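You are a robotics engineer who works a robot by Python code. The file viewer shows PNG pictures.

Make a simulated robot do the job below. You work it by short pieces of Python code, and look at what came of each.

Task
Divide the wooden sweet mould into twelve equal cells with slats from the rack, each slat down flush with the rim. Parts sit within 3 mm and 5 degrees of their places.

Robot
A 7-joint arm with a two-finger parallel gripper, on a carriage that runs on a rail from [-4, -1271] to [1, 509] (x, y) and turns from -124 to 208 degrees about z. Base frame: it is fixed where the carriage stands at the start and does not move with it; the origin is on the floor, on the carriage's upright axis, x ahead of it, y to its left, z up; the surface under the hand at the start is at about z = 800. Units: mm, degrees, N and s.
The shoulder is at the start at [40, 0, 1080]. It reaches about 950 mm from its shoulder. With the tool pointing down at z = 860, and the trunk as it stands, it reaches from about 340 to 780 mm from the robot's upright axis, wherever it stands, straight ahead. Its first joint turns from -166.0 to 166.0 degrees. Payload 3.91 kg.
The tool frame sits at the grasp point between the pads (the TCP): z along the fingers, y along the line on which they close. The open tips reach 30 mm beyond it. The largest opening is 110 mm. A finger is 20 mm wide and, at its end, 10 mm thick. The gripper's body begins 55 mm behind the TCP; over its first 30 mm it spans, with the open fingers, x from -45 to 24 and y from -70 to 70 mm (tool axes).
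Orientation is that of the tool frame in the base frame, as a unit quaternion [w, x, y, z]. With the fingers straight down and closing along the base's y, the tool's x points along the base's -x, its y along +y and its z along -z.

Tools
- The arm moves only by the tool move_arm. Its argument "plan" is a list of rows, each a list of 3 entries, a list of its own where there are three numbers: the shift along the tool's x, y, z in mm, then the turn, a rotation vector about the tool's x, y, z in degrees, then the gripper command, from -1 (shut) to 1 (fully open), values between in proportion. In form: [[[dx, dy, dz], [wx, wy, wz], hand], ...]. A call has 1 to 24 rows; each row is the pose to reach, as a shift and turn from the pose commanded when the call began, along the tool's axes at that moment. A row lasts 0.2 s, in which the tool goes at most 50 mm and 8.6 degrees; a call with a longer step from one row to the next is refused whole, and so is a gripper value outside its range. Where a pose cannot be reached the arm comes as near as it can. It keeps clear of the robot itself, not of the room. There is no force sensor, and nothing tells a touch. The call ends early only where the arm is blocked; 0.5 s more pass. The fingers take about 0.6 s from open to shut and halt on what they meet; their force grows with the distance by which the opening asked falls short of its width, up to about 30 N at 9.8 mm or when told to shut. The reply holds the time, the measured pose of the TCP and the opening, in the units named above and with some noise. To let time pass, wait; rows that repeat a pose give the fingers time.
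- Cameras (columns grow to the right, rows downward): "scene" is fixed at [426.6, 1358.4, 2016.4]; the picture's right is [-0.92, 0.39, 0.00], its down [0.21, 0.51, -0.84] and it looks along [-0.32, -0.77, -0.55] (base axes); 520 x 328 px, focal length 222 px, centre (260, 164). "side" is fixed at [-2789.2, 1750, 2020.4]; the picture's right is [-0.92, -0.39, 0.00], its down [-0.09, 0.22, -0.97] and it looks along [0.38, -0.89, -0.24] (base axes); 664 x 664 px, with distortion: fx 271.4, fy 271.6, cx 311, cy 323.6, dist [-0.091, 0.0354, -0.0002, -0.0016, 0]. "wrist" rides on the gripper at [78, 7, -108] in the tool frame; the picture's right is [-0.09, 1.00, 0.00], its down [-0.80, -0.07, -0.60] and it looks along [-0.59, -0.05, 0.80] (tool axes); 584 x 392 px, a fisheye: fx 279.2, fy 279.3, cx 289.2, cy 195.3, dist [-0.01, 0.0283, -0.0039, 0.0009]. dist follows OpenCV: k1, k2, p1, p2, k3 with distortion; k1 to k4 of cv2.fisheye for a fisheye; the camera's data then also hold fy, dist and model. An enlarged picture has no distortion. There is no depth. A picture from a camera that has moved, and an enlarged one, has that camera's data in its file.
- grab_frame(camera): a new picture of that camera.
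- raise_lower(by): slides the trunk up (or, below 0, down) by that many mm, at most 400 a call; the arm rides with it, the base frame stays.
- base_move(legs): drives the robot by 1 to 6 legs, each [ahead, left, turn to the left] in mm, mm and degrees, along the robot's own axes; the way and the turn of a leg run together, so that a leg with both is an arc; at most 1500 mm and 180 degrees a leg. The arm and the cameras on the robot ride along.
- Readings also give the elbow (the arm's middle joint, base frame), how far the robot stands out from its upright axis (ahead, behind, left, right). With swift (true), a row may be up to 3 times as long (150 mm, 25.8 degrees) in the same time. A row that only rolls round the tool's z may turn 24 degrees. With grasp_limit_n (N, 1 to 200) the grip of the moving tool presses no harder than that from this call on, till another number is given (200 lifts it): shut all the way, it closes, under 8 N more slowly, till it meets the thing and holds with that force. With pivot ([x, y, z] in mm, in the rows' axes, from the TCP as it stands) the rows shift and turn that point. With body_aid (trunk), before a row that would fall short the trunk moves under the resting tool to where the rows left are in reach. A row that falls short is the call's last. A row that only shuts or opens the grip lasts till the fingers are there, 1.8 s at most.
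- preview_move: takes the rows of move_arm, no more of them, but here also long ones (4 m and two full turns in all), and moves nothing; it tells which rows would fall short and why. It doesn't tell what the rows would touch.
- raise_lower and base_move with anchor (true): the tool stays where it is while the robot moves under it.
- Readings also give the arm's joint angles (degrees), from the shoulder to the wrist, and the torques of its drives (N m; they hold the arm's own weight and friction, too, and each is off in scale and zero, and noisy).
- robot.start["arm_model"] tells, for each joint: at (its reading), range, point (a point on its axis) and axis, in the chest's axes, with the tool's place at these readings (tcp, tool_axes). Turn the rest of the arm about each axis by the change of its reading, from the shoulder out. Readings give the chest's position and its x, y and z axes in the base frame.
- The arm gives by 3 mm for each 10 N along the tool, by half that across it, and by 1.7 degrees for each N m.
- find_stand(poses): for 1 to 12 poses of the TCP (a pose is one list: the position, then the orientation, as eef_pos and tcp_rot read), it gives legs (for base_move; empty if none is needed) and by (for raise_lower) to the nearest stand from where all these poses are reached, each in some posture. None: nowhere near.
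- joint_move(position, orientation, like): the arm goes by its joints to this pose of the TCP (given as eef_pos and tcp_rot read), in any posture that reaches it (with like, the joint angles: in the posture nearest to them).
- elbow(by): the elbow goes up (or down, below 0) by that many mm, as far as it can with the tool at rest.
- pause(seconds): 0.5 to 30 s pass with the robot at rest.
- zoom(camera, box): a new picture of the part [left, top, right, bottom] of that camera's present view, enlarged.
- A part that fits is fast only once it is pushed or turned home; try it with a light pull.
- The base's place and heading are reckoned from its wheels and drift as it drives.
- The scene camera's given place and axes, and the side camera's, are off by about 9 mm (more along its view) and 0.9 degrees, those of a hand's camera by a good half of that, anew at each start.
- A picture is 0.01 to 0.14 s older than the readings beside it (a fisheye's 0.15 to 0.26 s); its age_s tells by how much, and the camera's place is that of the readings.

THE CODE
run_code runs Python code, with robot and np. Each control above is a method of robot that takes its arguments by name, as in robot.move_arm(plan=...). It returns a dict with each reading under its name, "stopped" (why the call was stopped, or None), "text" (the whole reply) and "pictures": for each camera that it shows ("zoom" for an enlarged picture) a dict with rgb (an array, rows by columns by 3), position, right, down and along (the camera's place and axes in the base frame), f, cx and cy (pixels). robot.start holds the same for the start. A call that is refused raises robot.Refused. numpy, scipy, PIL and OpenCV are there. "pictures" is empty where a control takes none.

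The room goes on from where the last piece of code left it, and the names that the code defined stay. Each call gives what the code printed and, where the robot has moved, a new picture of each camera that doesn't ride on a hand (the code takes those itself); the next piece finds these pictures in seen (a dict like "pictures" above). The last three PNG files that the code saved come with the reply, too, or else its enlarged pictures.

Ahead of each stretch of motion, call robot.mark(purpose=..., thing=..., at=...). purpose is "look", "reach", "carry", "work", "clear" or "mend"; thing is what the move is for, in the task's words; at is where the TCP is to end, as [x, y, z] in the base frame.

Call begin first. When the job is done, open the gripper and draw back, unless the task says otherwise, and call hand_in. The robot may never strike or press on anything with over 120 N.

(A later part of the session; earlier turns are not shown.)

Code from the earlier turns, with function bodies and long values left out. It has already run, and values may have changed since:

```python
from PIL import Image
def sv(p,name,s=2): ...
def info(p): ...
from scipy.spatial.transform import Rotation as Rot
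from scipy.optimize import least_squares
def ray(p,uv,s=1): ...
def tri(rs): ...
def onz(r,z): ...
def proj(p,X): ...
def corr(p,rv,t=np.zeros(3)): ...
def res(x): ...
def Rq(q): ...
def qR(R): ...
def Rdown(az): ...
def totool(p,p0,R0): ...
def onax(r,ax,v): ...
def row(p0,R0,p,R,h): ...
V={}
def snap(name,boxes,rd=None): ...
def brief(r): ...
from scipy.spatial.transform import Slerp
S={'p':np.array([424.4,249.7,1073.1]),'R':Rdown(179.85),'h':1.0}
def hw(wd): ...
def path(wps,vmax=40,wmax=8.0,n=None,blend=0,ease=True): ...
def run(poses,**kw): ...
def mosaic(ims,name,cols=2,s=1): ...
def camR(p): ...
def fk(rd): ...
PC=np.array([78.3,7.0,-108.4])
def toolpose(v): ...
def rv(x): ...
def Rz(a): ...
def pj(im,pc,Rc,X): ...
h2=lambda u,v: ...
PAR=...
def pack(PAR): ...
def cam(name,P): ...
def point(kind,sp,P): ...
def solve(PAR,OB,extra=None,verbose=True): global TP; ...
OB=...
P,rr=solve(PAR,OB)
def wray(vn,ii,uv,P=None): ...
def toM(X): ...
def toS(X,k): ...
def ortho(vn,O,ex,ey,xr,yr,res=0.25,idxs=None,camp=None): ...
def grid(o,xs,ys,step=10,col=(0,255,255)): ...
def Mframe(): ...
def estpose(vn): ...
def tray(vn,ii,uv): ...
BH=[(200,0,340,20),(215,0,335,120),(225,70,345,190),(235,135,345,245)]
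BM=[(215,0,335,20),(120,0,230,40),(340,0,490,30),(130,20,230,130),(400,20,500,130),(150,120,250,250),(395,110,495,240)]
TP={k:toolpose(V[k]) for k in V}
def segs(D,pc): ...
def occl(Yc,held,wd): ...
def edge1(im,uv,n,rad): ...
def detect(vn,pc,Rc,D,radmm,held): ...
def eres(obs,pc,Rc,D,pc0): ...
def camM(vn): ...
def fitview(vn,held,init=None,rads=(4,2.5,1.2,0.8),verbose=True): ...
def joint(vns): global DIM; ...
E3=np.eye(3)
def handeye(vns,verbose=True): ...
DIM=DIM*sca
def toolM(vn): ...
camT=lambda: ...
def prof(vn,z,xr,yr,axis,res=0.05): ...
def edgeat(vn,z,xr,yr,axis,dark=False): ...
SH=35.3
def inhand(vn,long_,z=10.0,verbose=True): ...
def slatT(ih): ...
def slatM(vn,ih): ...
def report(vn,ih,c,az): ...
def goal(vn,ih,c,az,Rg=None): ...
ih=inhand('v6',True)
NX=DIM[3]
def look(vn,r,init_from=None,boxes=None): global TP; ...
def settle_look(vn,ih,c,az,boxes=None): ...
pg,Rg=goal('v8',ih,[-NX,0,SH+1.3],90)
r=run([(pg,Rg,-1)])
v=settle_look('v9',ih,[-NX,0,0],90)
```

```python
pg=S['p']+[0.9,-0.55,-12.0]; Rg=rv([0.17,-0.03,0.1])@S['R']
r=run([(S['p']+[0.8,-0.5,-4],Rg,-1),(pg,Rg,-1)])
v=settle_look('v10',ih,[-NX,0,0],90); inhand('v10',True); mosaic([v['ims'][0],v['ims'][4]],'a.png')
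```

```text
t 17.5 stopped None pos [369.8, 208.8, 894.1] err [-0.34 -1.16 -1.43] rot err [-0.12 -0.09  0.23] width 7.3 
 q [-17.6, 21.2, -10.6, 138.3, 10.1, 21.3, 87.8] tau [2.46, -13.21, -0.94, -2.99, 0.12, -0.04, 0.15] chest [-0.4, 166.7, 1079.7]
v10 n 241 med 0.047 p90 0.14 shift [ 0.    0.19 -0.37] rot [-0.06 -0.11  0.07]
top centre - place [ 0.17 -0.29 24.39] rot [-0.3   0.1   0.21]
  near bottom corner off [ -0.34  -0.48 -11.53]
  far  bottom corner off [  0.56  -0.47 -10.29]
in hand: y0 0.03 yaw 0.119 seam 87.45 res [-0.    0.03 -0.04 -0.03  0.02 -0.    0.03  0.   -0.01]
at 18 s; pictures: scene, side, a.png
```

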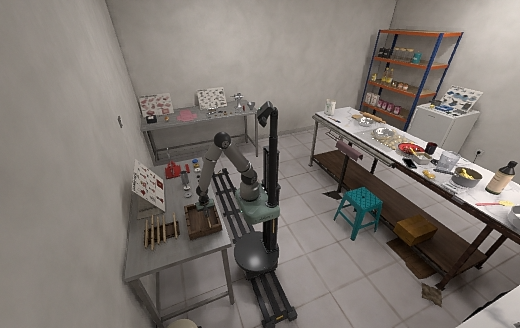

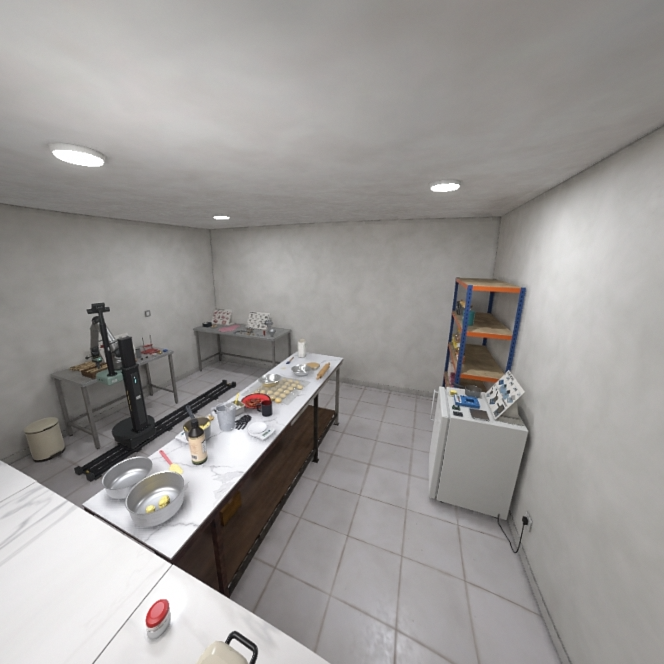

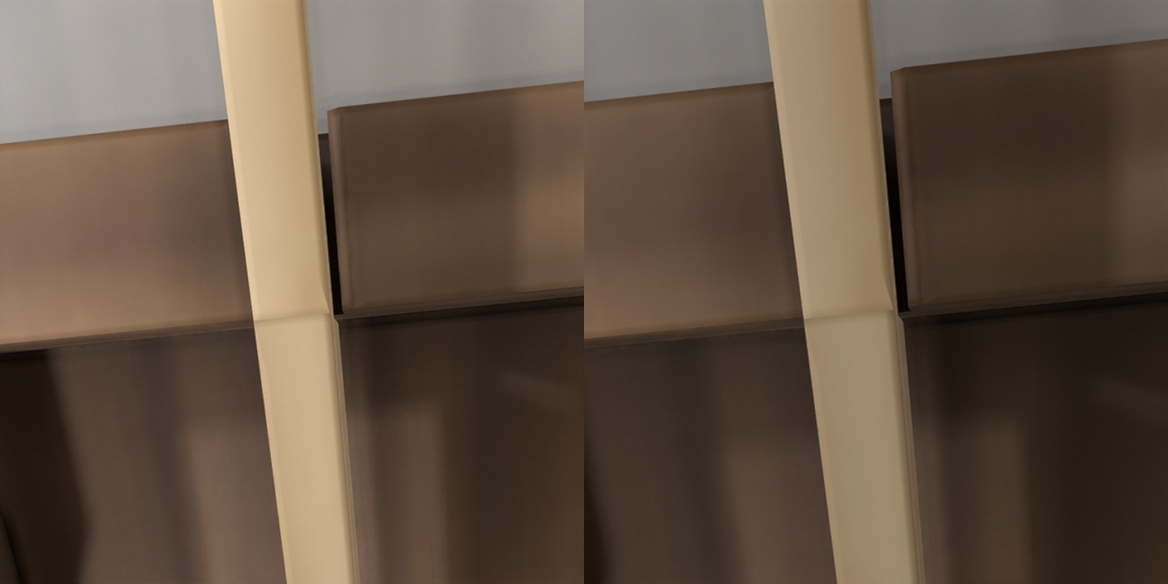

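```python
Rg=rv([0.1,0,-0.1])@S['R']; p_=S['p'].copy()
r=run([(p_+[-0.05,0.35,-3],Rg,-1),(p_+[-0.1,0.35,-10],Rg,-1),(p_+[-0.1,0.35,-18],Rg,-1),(p_+[-0.1,0.35,-24.2],Rg,-1)])
v=settle_look('v11',ih,[-NX,0,0],90); inhand('v11',True); mosaic([v['ims'][0],v['ims'][4]],'a.png'); sv(v['full'],'b.png',2)
z=robot.zoom(camera='scene',box=[178,196,228,242])['pictures']['zoom']; sv(z,'c.png',2.5)
```

```text
t 19.0 stopped None pos [369.9, 209.2, 869.7] err [-0.14 -1.11 -1.63] rot err [-0.06 -0.09  0.01] width 7.3 
 q [-15.4, 25.2, -8.3, 138.5, 12.4, 17.1, 85.8] tau [2.36, -14.82, -0.66, -2.48, 0.17, 0.12, 0.07] chest [0.0, 166.7, 1079.7]
v11 n 180 med 0.034 p90 0.18 shift [-0.27 -0.1  -0.09] rot [-0.14 -0.06 -0.  ]
top centre - place [-0.37 -0.13  0.63] rot [ 0.02  0.04 -0.13]
  near bottom corner off [ -0.12  -0.12 -34.62]
  far  bottom corner off [ -0.67  -0.12 -34.72]
in hand: y0 0.02 yaw 0.061 seam 87.5 res [ 0.03 -0.   -0.01 -0.01 -0.03 -0.02 -0.    0.01  0.03]
at 20 s; pictures: scene, side, a.png, b.png, c.png
```

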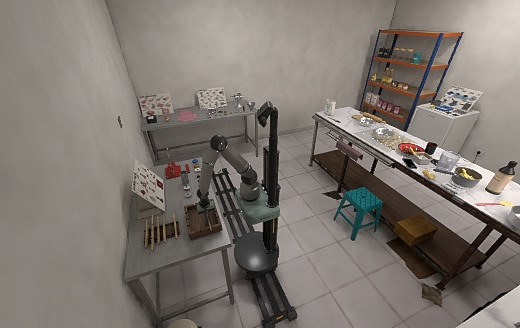

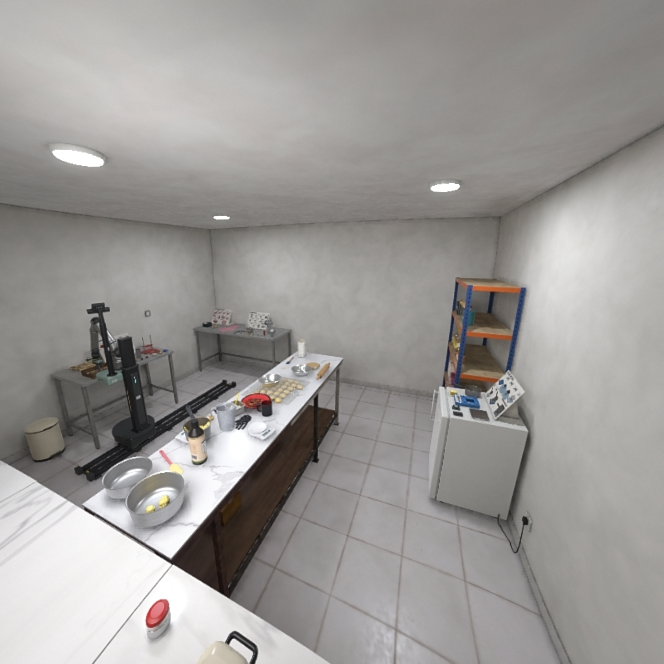

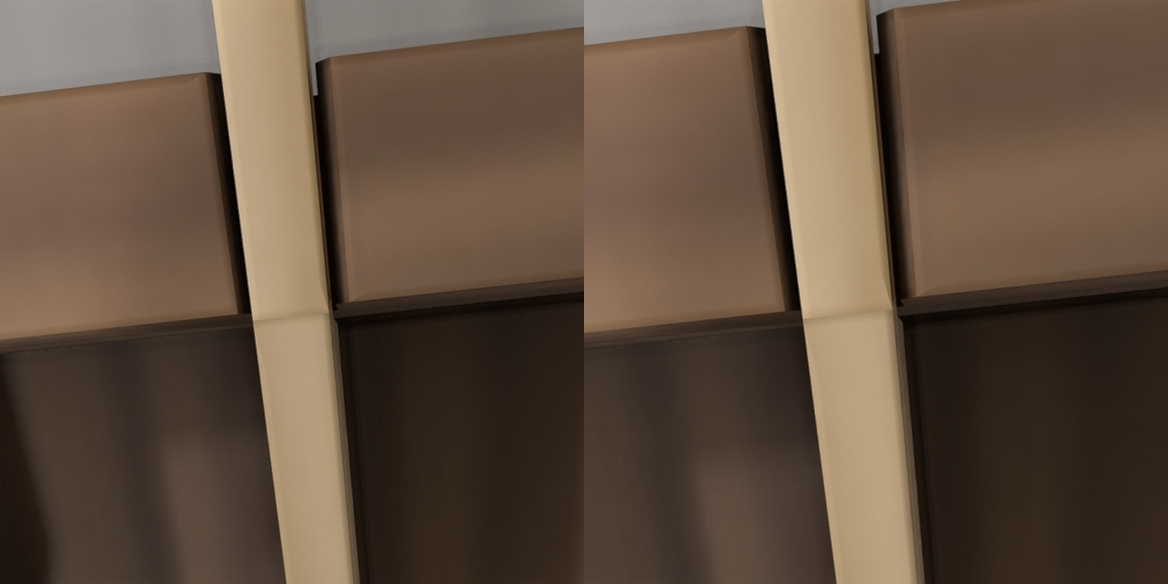

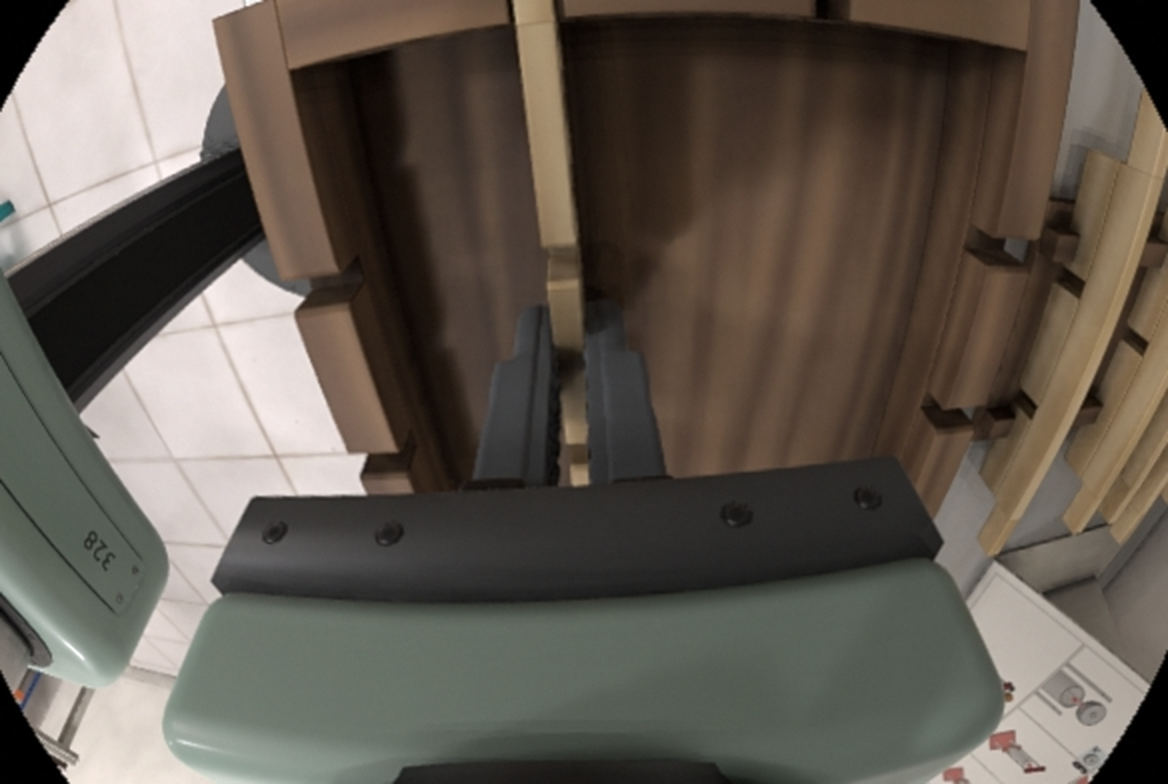

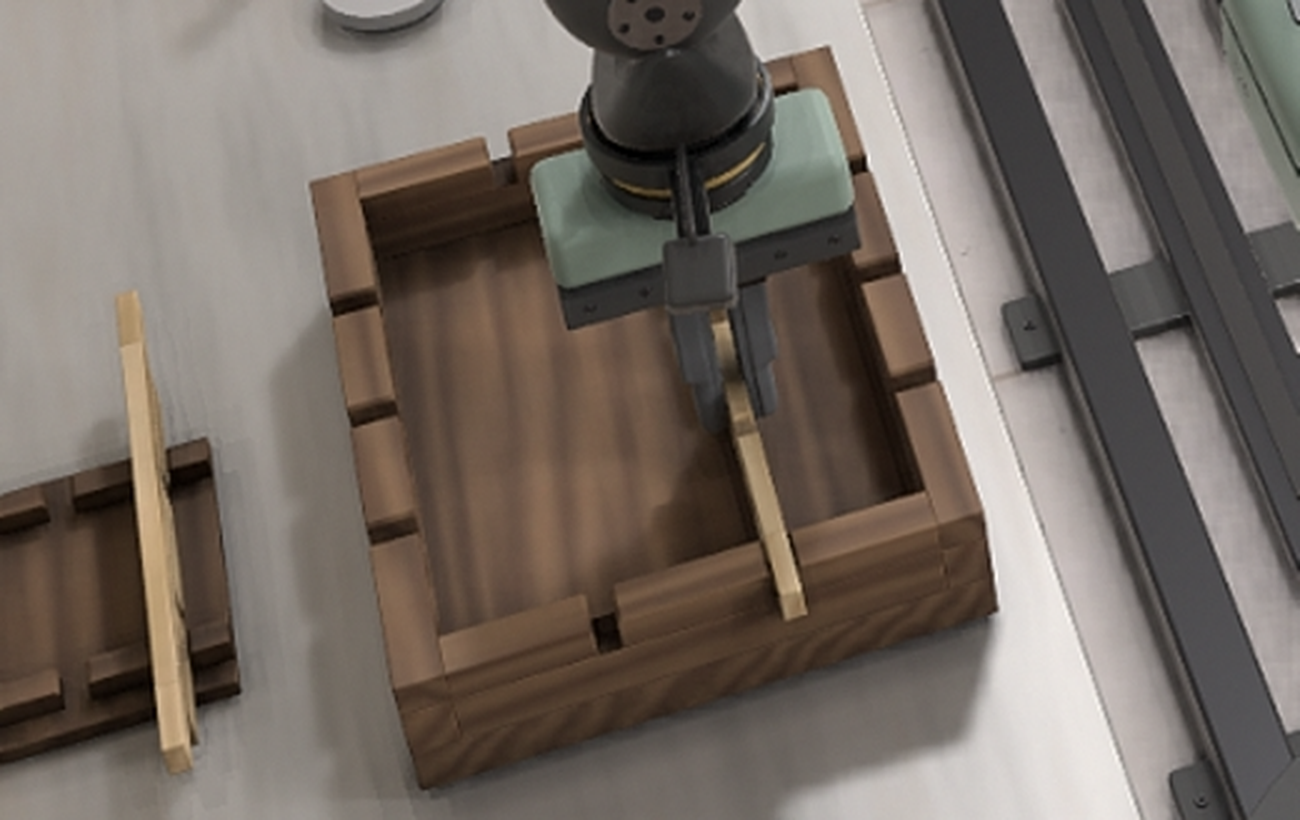

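```python
mt_,mr_=P['mt'].copy(),P['mr'].copy(); Mw,rimw=P['M'].copy(),P['rim'].copy()
PAR2=dict(PAR); PAR2.update({'mt':(mt_,.2),'mr':(mr_,.04),'dim':([215.8,276,17.9],.15),'M':(Mw,[.4,.4,.1]),'rim':(rimw,.4),'LL':([299.4],1),'LS':([239.4],1)})
Pk=P; P2,_=solve(PAR2,OB,verbose=False); P=Pk
for k in ('A','B','C','D','E','F','zR','zA','tab','LL','LS'): P[k]=P2[k]; print(k,P2[k])
S['p']=S['p']+[0.8,-0.5,-1.5]
RE=Rdown(90+P['C'][2]); gE=np.array([P['E'][0],P['E'][1]+31,P['zR'][0]+10])
p_=S['p'].copy(); R_=S['R'].copy()
robot.mark(purpose='clear',thing='first long slat',at=[float(x) for x in p_+[0,0,45]])
r=run([(p_,R_,hw(20)),(p_+[0,0,14],R_,hw(20)),(p_+[0,0,42],R_,hw(20))])
robot.mark(purpose='reach',thing='second long slat',at=[float(x) for x in gE])
hov=gE+[0,0,42]; a=S['p'].copy(); ps=[]
for f,dz in((.05,8),(.16,16),(.29,21),(.42,24),(.55,25),(.68,24),(.8,21),(.9,15),(.97,7),(1,0)):
    ps.append((a+(hov-a)*f+[0,0,dz],Slerp([0,1],Rot.from_matrix([R_,RE]))(f).as_matrix(),hw(20)))
r=run(ps); r=robot.pause(seconds=0.5)
BR=[(200,0,340,20),(215,0,335,120),(225,70,345,190),(235,135,345,245),(120,0,240,120),(330,0,450,120),(0,110,130,250)]
v=snap('v12',BR,r); TP={k:toolpose(V[k]) for k in V}; sv(v['full'],'a.png',2)
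o,xs,ys=ortho('v12',np.array([0,0,P['zR'][0]]),E3[0],E3[1],(650,790),(120,340),0.2); Image.fromarray(grid(o,xs,ys)).save('b.png')
z=robot.zoom(camera='scene',box=[178,196,228,242])['pictures']['zoom']; sv(z,'c.png',2.5); print(TP['v12'][0]-S['p'])
```

```text
A [554.22 224.41  -3.99]
B [588.41 176.17  -0.35]
C [661.05 176.17  -0.08]
D [697.17 176.16  -0.15]
E [733.49 176.21  -0.24]
F [770.01 175.88  -0.17]
zR [842.5]
zA [834.73]
tab [802.83]
LL [299.38]
LS [239.62]
t 20.7 stopped None pos [369.1, 209.2, 911.1] err [-1.74 -0.61 -0.73] rot err [ 0.02 -0.18  0.01] width 20.3 
 q [-18.5, 18.2, -11.9, 138.4, 9.6, 24.1, 88.3] tau [1.73, -12.69, -1.26, -3.64, 0.02, 0.03, 0.18] chest [-0.4, 166.6, 1079.7]
t 23.2 stopped None pos [732.9, 204.7, 894.9] err [-0.59 -2.51  0.4 ] rot err [ 0.16  0.16 -0.08] width 20.3 
 q [-7.9, 62.9, -10.2, 53.4, 10.2, 64.7, 88.7] tau [1.91, -27.54, -1.58, -6.49, 0.15, 0.01, 0.15] chest [-0.3, 166.7, 1079.8]
[-0.15 -2.5  -0.06]
at 24 s; pictures: scene, side, a.png, b.png, c.png
```

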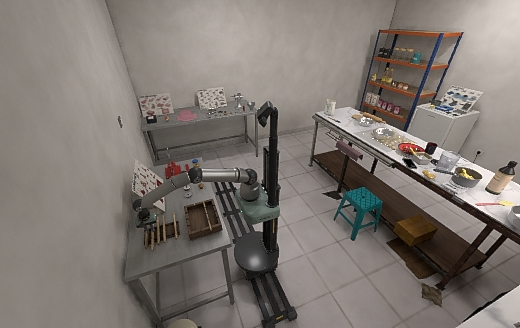

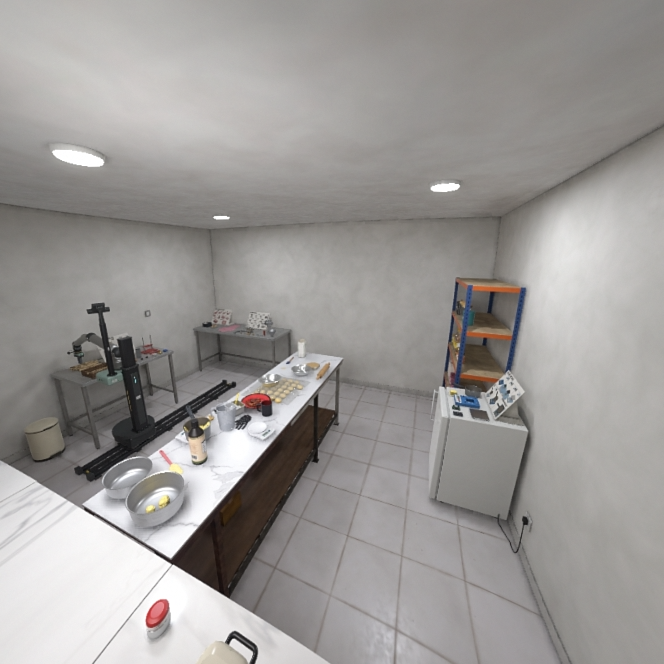

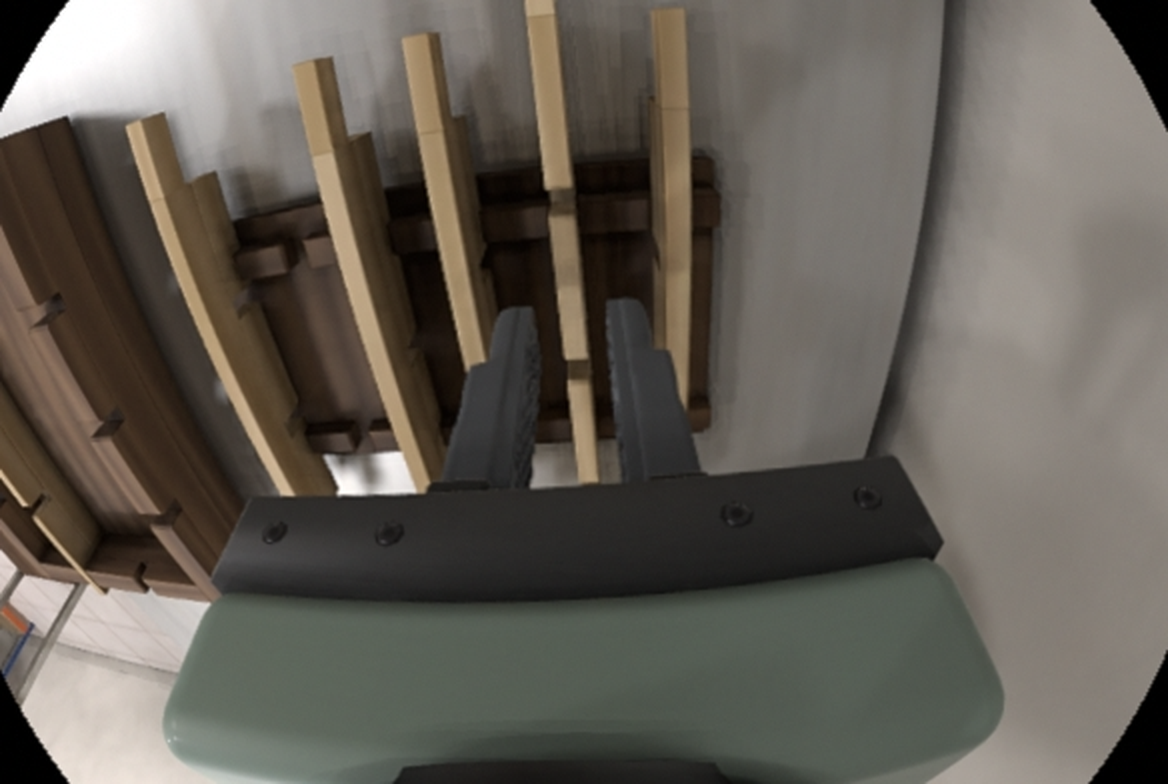

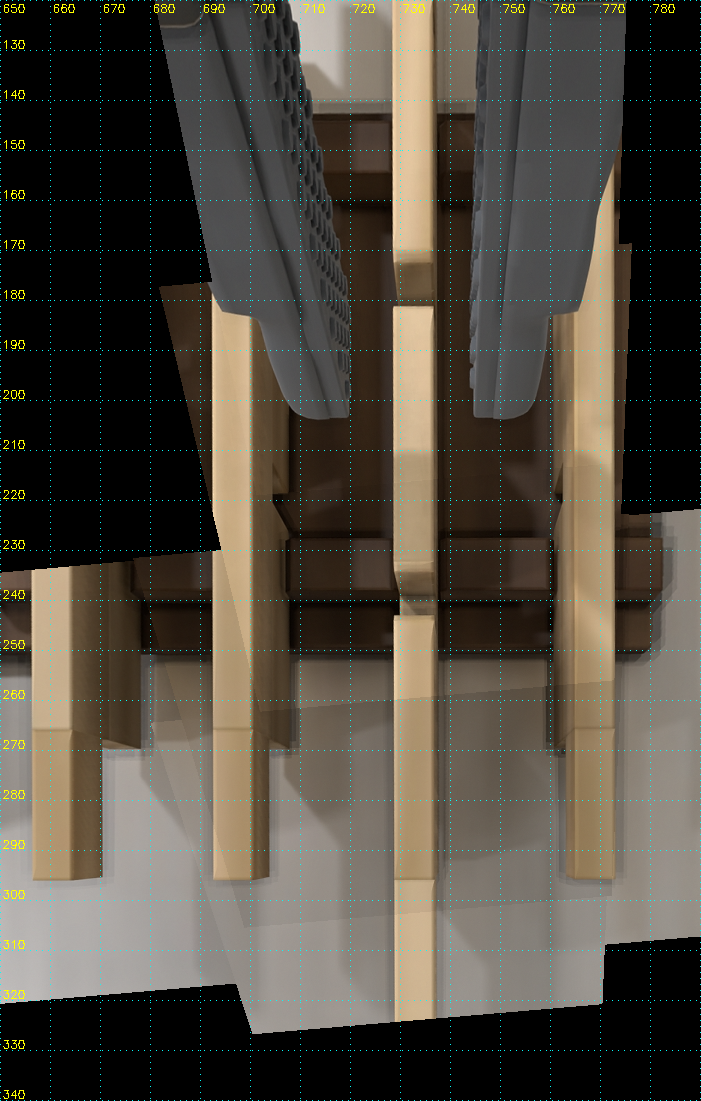

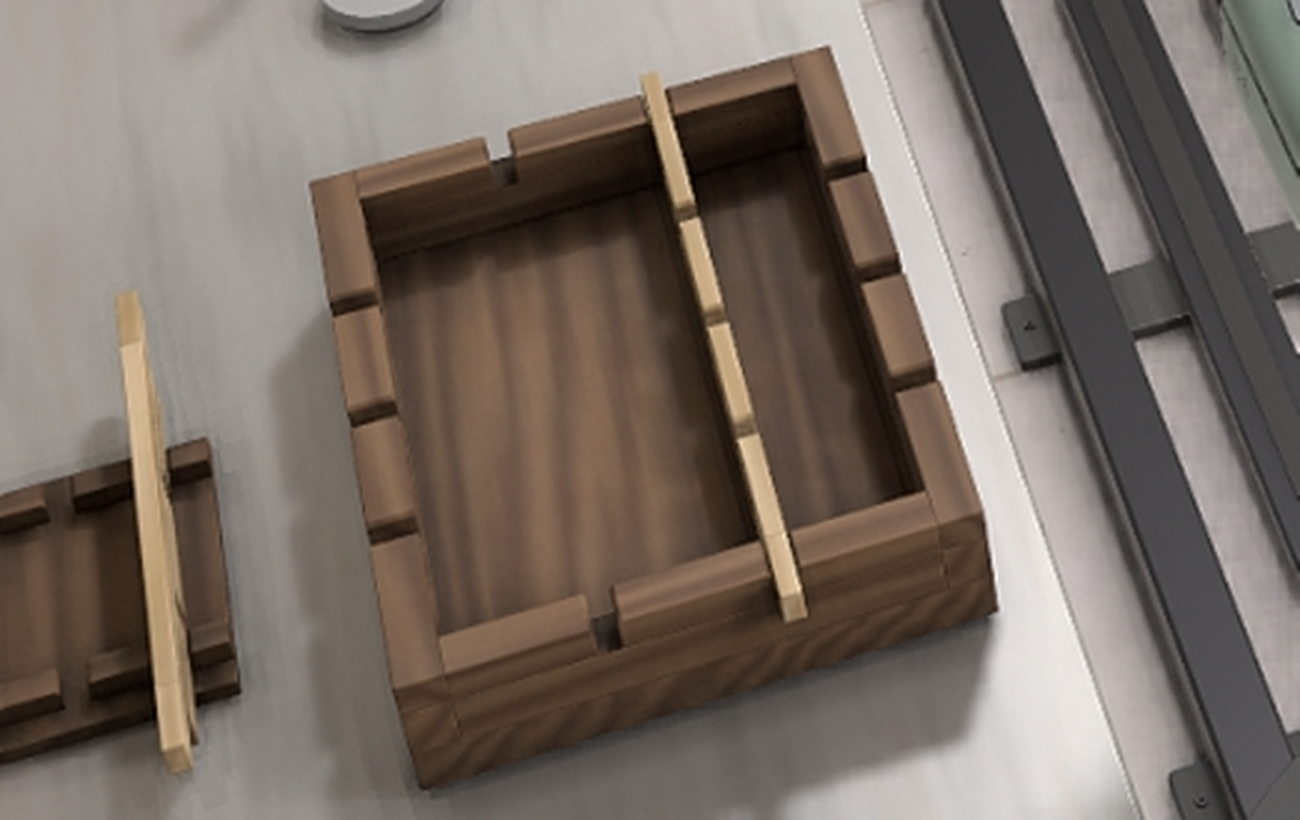

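```python
REF={'p':p_.copy(),'R':R_.copy(),'xc':-31.93}   # command at which the first slat was seated
pg=S['p']+[-0.6,2.4,-42]
r=run([(pg+[0,0,26],S['R'],hw(20)),(pg+[0,0,8],S['R'],hw(20)),(pg,S['R'],hw(20)),(pg,S['R'],-1)])
r=robot.pause(seconds=0.5); v=snap('v13',BR,r); TP={k:toolpose(V[k]) for k in V}
def slotz(vn,z=10.):
    a=edgeat(vn,z,(-30,-21),(-2.5,1.5),0); s=edgeat(vn,z,(82,96),(-2.5,2.5),0,True)
    o=(PC+P['mt'])[2]; return a,s,o+(z-o)*113.7/(s-a)
print(slotz('v13'),slotz('v8'),TP['v13'][0],np.degrees(Rot.from_matrix(TP['v13'][1]@Rdown(90).T).as_rotvec()))
ih=inhand('v13',True); sv(v['full'],'a.png',2)
o,xs,ys=ortho('v13',np.array([0,0,10.]),E3[0],E3[1],(-45,115),(-45,45),0.12,camp=camT()); Image.fromarray(grid(o,xs,ys,5)).save('b.png')
```

```text
t 25.1 stopped None pos [731.3, 209.3, 851.6] err [-1.59 -0.31 -0.9 ] rot err [ 0.08 -0.24 -0.  ] width 7.2 
 q [-8.4, 65.6, -10.0, 54.8, 10.5, 60.0, 88.8] tau [2.28, -27.68, -1.57, -6.59, 0.09, 0.01, 0.15] chest [-0.2, 166.7, 1079.8]
(np.float64(-27.29999999999996), np.float64(87.1999999999997), np.float64(9.133589287675562)) (np.float64(-26.249999999999947), np.float64(87.44999999999969), np.float64(10.000000000000398)) [731.41 209.44 851.9 ] [ 0.06 -0.28 -0.07]
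in hand: y0 -0.09 yaw -0.038 seam 87.2 res [ 0.04 -0.02 -0.05 -0.    0.03 -0.02  0.02  0.01 -0.  ]
at 26 s; pictures: scene, side, a.png, b.png
```

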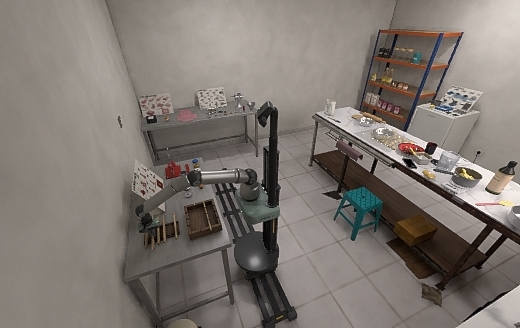

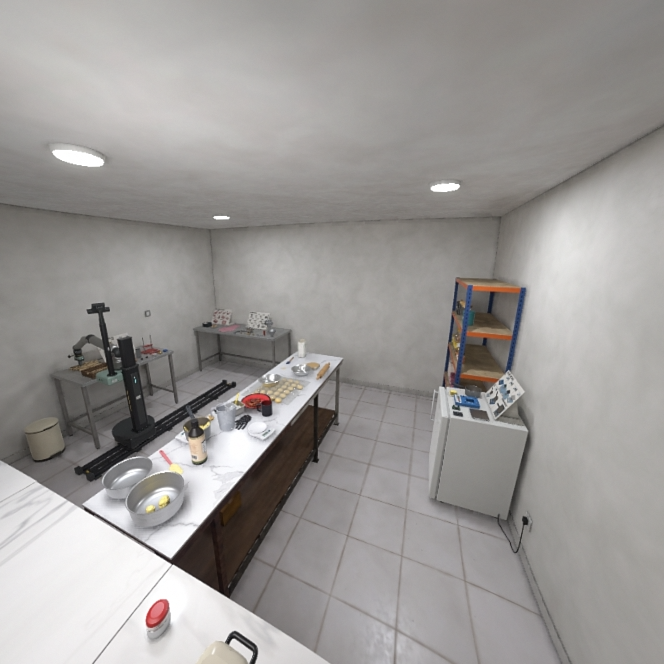

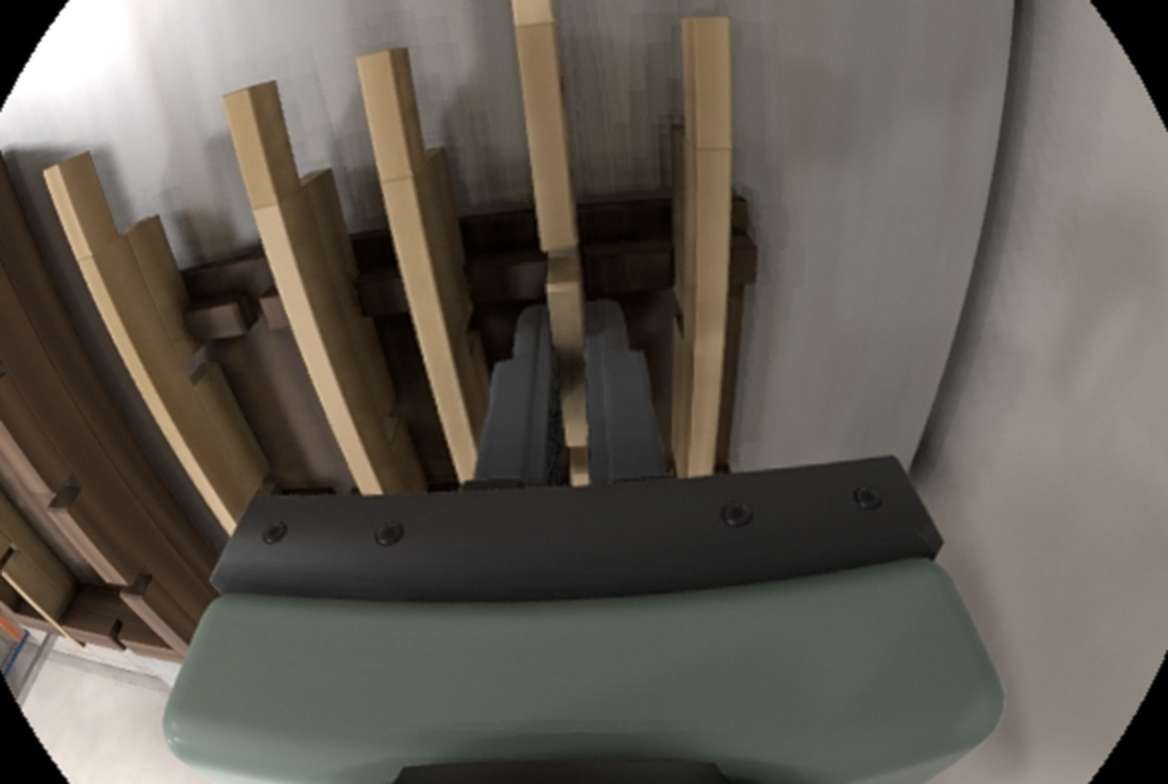

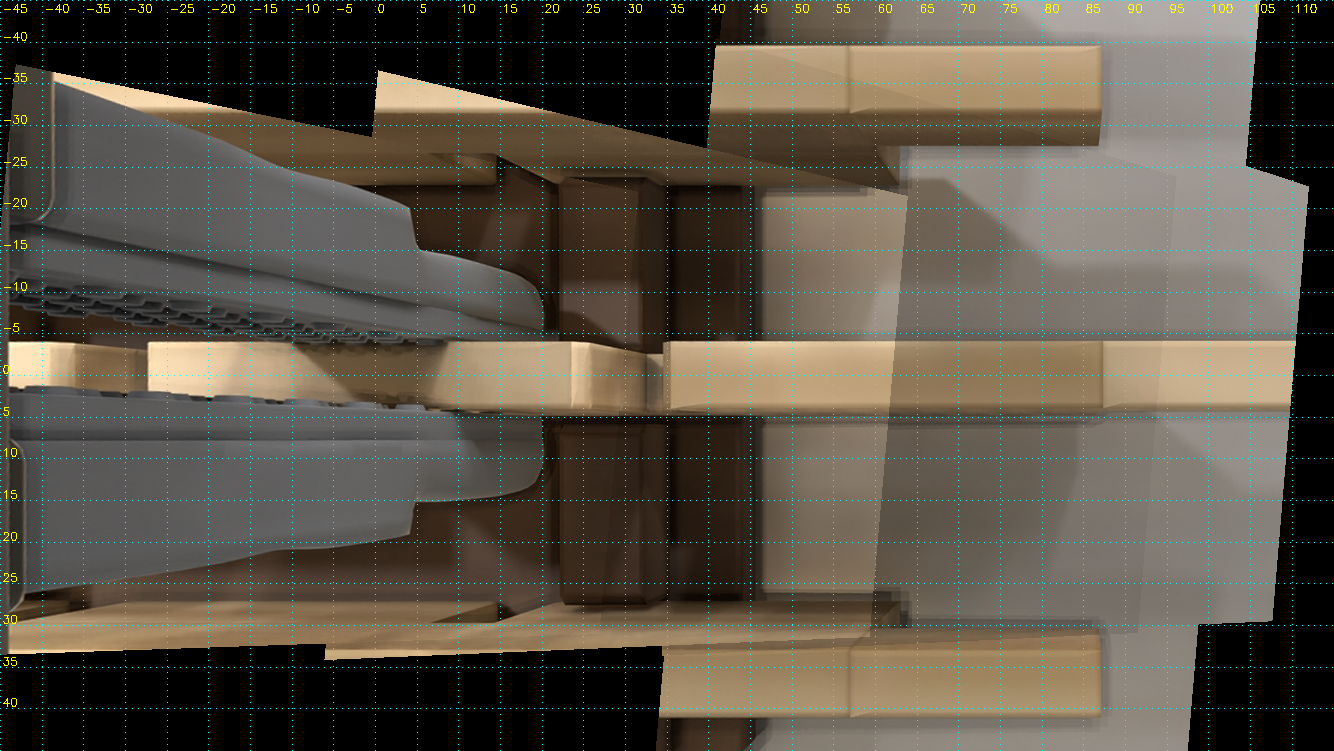

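```python
ih=inhand('v13',True,z=9.15,verbose=False); ih['pitch']=-0.06
hov=REF['p']+[65.44+0.37,0.23,-0.63-0.85+SH+4.5]; Rh=REF['R']
robot.mark(purpose='carry',thing='second long slat',at=[float(x) for x in hov-[0,0,SH+4.5]])
p_=S['p'].copy(); R_=S['R'].copy()
ps=[(p_+[0,0,10],R_,-1),(p_+[0,0,36],R_,-1),(p_+[-5,0,64],R_,-1)]; a=ps[-1][0]; b=hov+[0,0,12]
for f,dz in((.09,12),(.23,16),(.39,17),(.55,17),(.71,16),(.85,13),(.96,8),(1,0)):
    ps.append((a+(b-a)*f+[0,0,dz],Slerp([0,1],Rot.from_matrix([R_,Rh]))(f).as_matrix(),-1))
ps.append((hov,Rh,-1))
r=run(ps)
v=settle_look('v14',ih,[NX,0,0],90,boxes=BH+[(215,0,335,20),(40,0,190,40),(330,0,450,30),(50,30,170,150),(340,20,440,130),(80,130,200,250),(340,110,440,240)]); print(slotz('v14')); ih2=inhand('v14',True,z=9.15)
mosaic([v['ims'][0],v['ims'][4]],'a.png'); sv(v['full'],'b.png',2)
```

```text
t 28.5 stopped None pos [437.2, 210.1, 906.6] err [ 0.55  0.06 -1.55] rot err [ 0.1  -0.26  0.09] width 7.2 
 q [-15.2, 25.0, -9.8, 126.5, 8.8, 29.1, 88.3] tau [1.71, -15.24, -0.89, -4.06, 0.15, -0.04, 0.2] chest [-0.4, 166.7, 1079.2]
v14 n 262 med 0.039 p90 0.16 shift [-0.17 -0.13 -0.44] rot [0.08 0.06 0.06]
top centre - place [ 1.34  0.18 38.01] rot [0.07 0.18 0.17]
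  near bottom corner off [0.88 0.22 2.86]
  far  bottom corner off [1.58 0.22 2.57]
(np.float64(-27.29999999999996), np.float64(87.1999999999997), np.float64(9.133589287675562))
in hand: y0 0.04 yaw -0.027 seam 87.15 res [ 0.01  0.   -0.02 -0.02  0.02  0.01  0.01 -0.   -0.01]
at 29 s; pictures: scene, side, a.png, b.png
```

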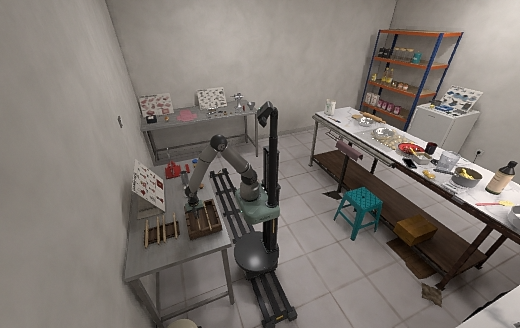

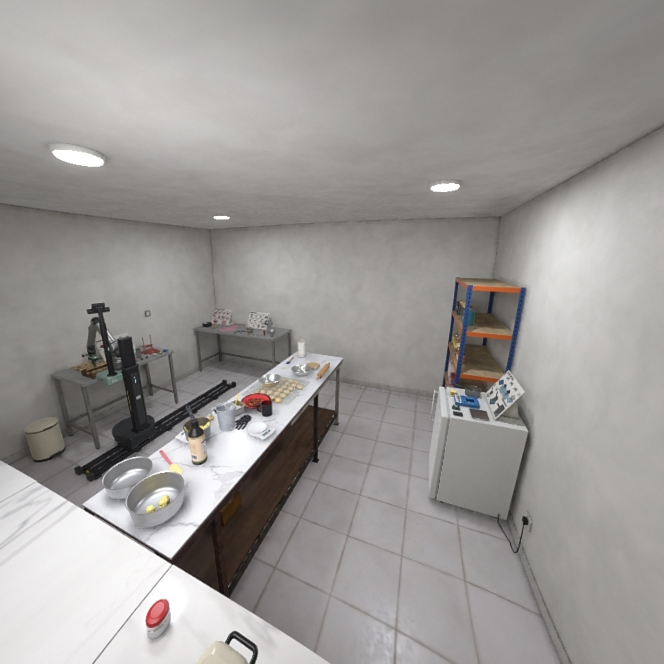

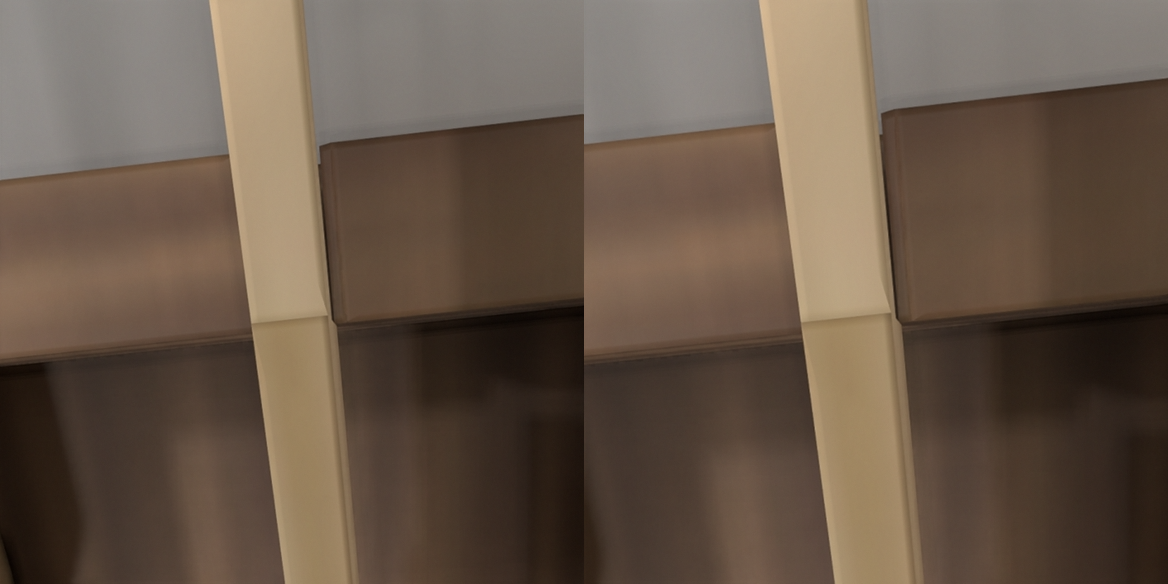

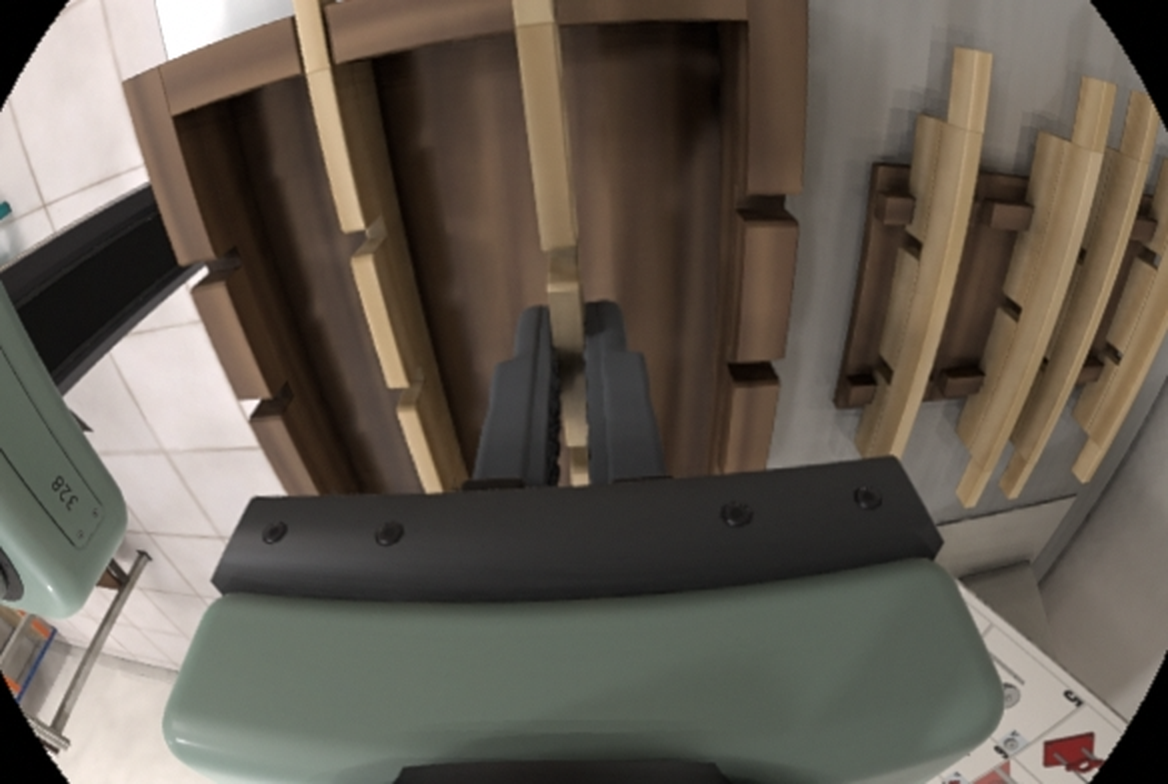

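```python
ih=ih2; ih['pitch']=-0.06
BE=BH+[(215,0,335,20),(20,0,170,40),(330,0,450,30),(30,30,150,150),(350,20,460,130),(60,130,190,250),(350,110,460,240)]
pg,Rg=goal('v14',ih,[NX,0,SH-11],90); Rg=Slerp([0,1],Rot.from_matrix([S['R'],Rg]))(0.7).as_matrix(); d=pg-S['p']; print(d)
r=run([(S['p']+[d[0],d[1],-2.5],Rg,-1),(S['p']+[d[0],d[1],-8.5],Rg,-1),(pg,Rg,-1)])
v=settle_look('v15',ih,[NX,0,0],90,boxes=BE); print(slotz('v15')); inhand('v15',True,z=9.15)
mosaic([v['ims'][0],v['ims'][4]],'a.png')
```

```text
[ -1.33  -0.16 -13.75]
t 29.9 stopped None pos [435.1, 208.1, 892.7] err [-0.22 -1.78 -1.7 ] rot err [ 0.15 -0.13  0.28] width 7.2 
 q [-14.5, 26.7, -9.3, 127.1, 9.5, 26.9, 87.5] tau [2.7, -15.81, -1.0, -3.46, 0.1, 0.02, 0.14] chest [-0.2, 166.7, 1079.2]
v15 n 246 med 0.047 p90 0.13 shift [0.02 0.79 0.61] rot [-0.1   0.03  0.08]
top centre - place [-0.74 -1.35 24.54] rot [0.06 0.04 0.23]
  near bottom corner off [ -1.25  -1.31 -10.63]
  far  bottom corner off [ -0.28  -1.31 -10.89]
(np.float64(-27.29999999999996), np.float64(87.1999999999997), np.float64(9.133589287675562))
in hand: y0 0.04 yaw -0.027 seam 87.15 res [ 0.01  0.   -0.02 -0.02  0.02  0.01  0.01 -0.   -0.01]
at 30 s; pictures: scene, side, a.png
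```

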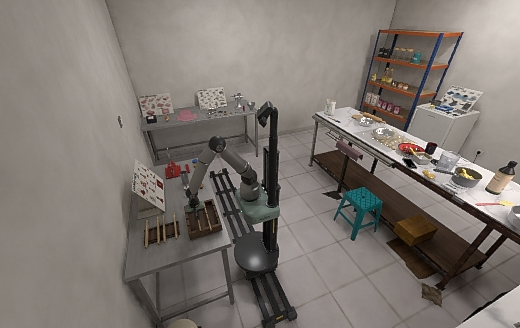

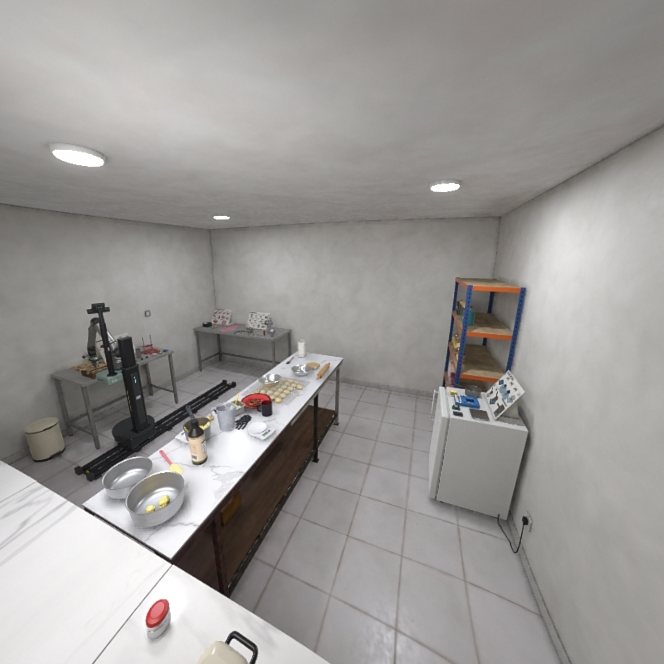

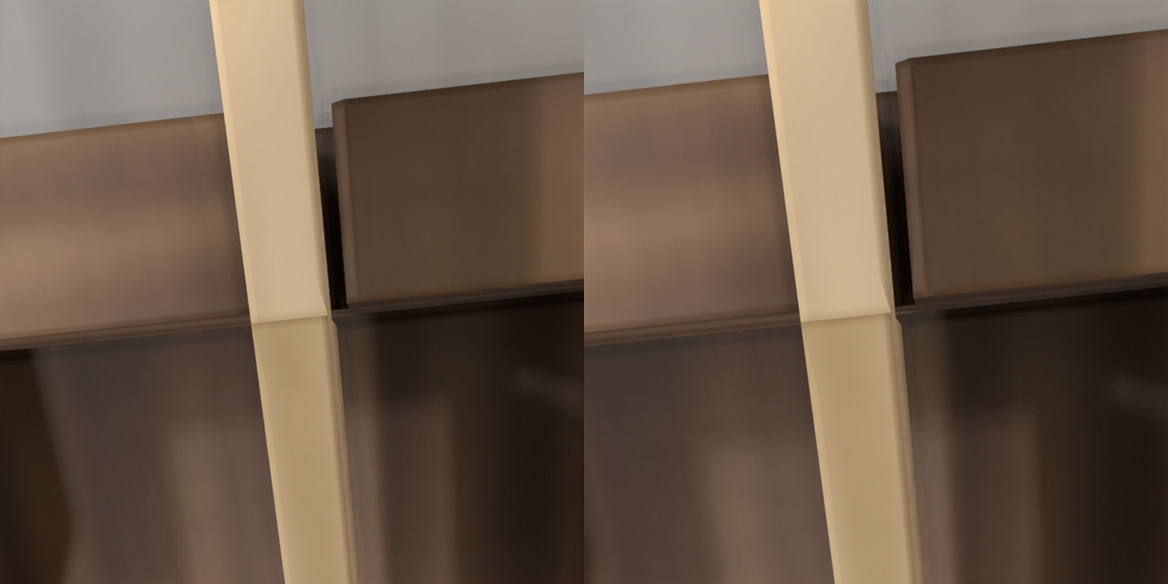

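```python
Rg=rv([0,0,-0.18])@S['R']; p_=S['p'].copy()
r=run([(p_+[0.7,1.2,-1.8],Rg,-1),(p_+[0.7,1.25,-6],Rg,-1)])
v=settle_look('v16',ih,[NX,0,0],90,boxes=BE); print(slotz('v16')); inhand('v16',True,z=9.15)
mosaic([v['ims'][0],v['ims'][4]],'a.png')
```

```text
t 31.0 stopped None pos [435.8, 210.1, 888.6] err [-0.22 -1.03  0.2 ] rot err [ 0.15  0.03 -0.11] width 7.2 
 q [-14.5, 27.4, -9.1, 127.0, 9.9, 26.2, 87.7] tau [2.52, -16.26, -0.9, -3.4, 0.15, -0.01, 0.14] chest [-0.2, 166.7, 1079.2]
v16 n 240 med 0.055 p90 0.15 shift [-0.19 -0.31 -0.26] rot [ 0.01 -0.01  0.04]
top centre - place [-0.72 -0.22 19.67] rot [ 0.1   0.02 -0.28]
  near bottom corner off [ -0.15  -0.16 -15.42]
  far  bottom corner off [ -1.32  -0.16 -15.84]
(np.float64(-27.29999999999996), np.float64(87.1999999999997), np.float64(9.133589287675562))
in hand: y0 0.04 yaw -0.027 seam 87.15 res [ 0.01  0.   -0.02 -0.02  0.02  0.01  0.01 -0.   -0.01]
at 32 s; pictures: scene, side, a.png
```

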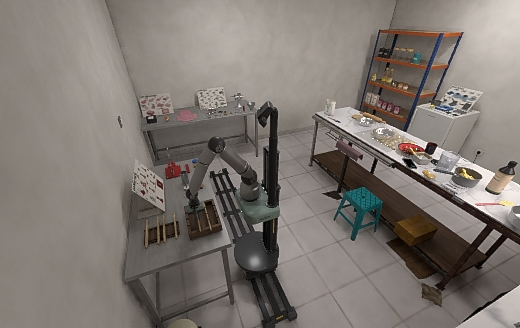

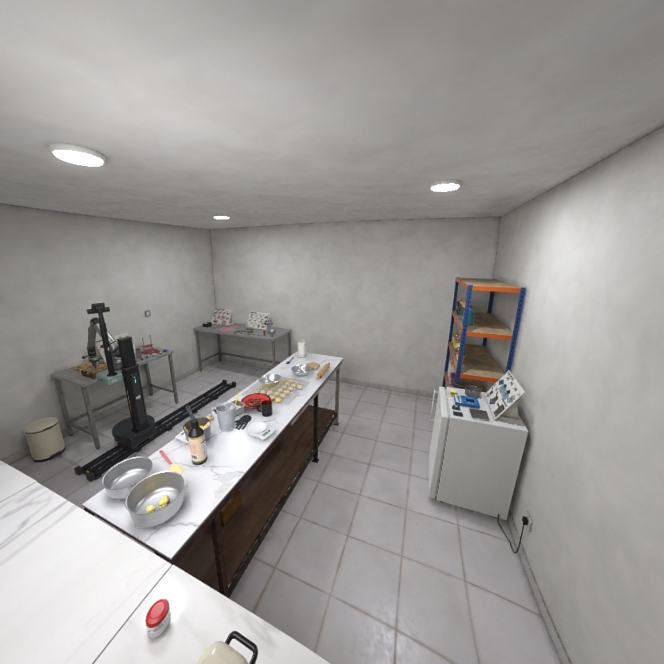

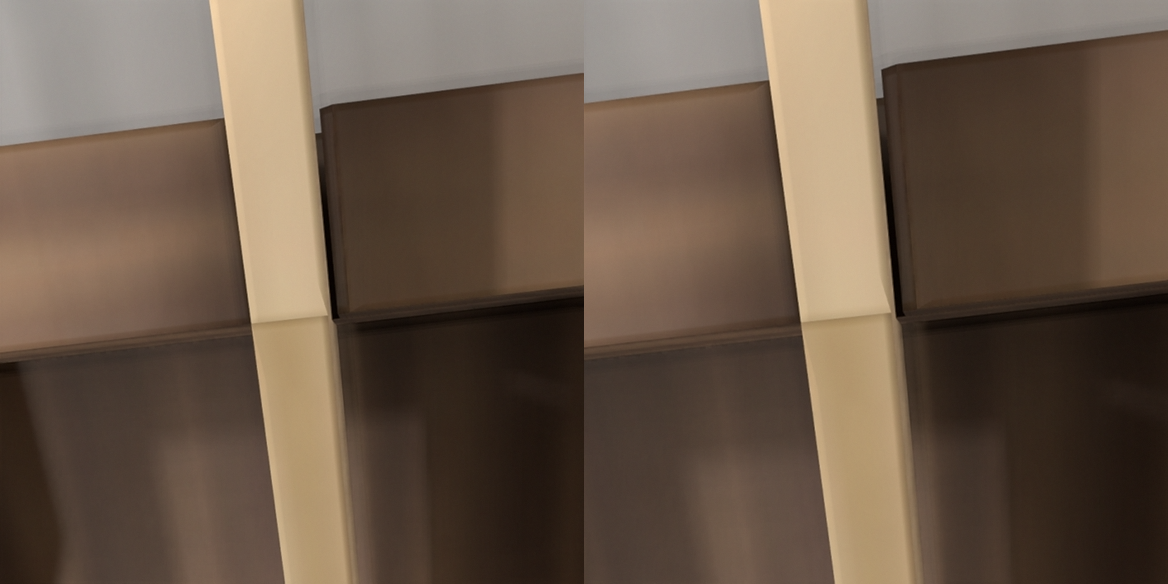

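```python
Rg=rv([0,0,0.05])@S['R']; p_=S['p'].copy()
r=run([(p_+[0.65,0.1,-3.5],Rg,-1),(p_+[0.65,0.1,-9],Rg,-1),(p_+[0.65,0.1,-15],Rg,-1),(p_+[0.65,0.1,-19.3],Rg,-1)])
v=settle_look('v17',ih,[NX,0,0],90,boxes=BE); print(slotz('v17')); inhand('v17',True,z=9.15)
mosaic([v['ims'][0],v['ims'][4]],'a.png'); sv(v['full'],'b.png',2)
```

```text
t 32.6 stopped None pos [437.2, 211.5, 870.1] err [0.53 0.27 1.  ] rot err [-0.5  -0.13 -0.07] width 7.2 
 q [-14.7, 30.3, -9.0, 126.8, 10.3, 23.6, 87.6] tau [1.28, -16.21, -0.22, -3.58, 0.37, 0.01, 0.31] chest [-0.4, 166.9, 1079.2]
v17 n 217 med 0.067 p90 0.17 shift [-0.25 -0.21 -0.03] rot [-0.03 -0.02  0.06]
top centre - place [0.34 0.58 0.87] rot [-0.49 -0.05 -0.12]
  near bottom corner off [  0.61   0.27 -35.46]
  far  bottom corner off [  0.12   0.28 -33.41]
(np.float64(-27.24999999999996), np.float64(86.99999999999972), np.float64(9.403039227476782))
in hand: y0 0.01 yaw -0.213 seam 86.95 res [ 0.02 -0.   -0.04 -0.01  0.01  0.01  0.    0.01 -0.01]
at 33 s; pictures: scene, side, a.png, b.png
```

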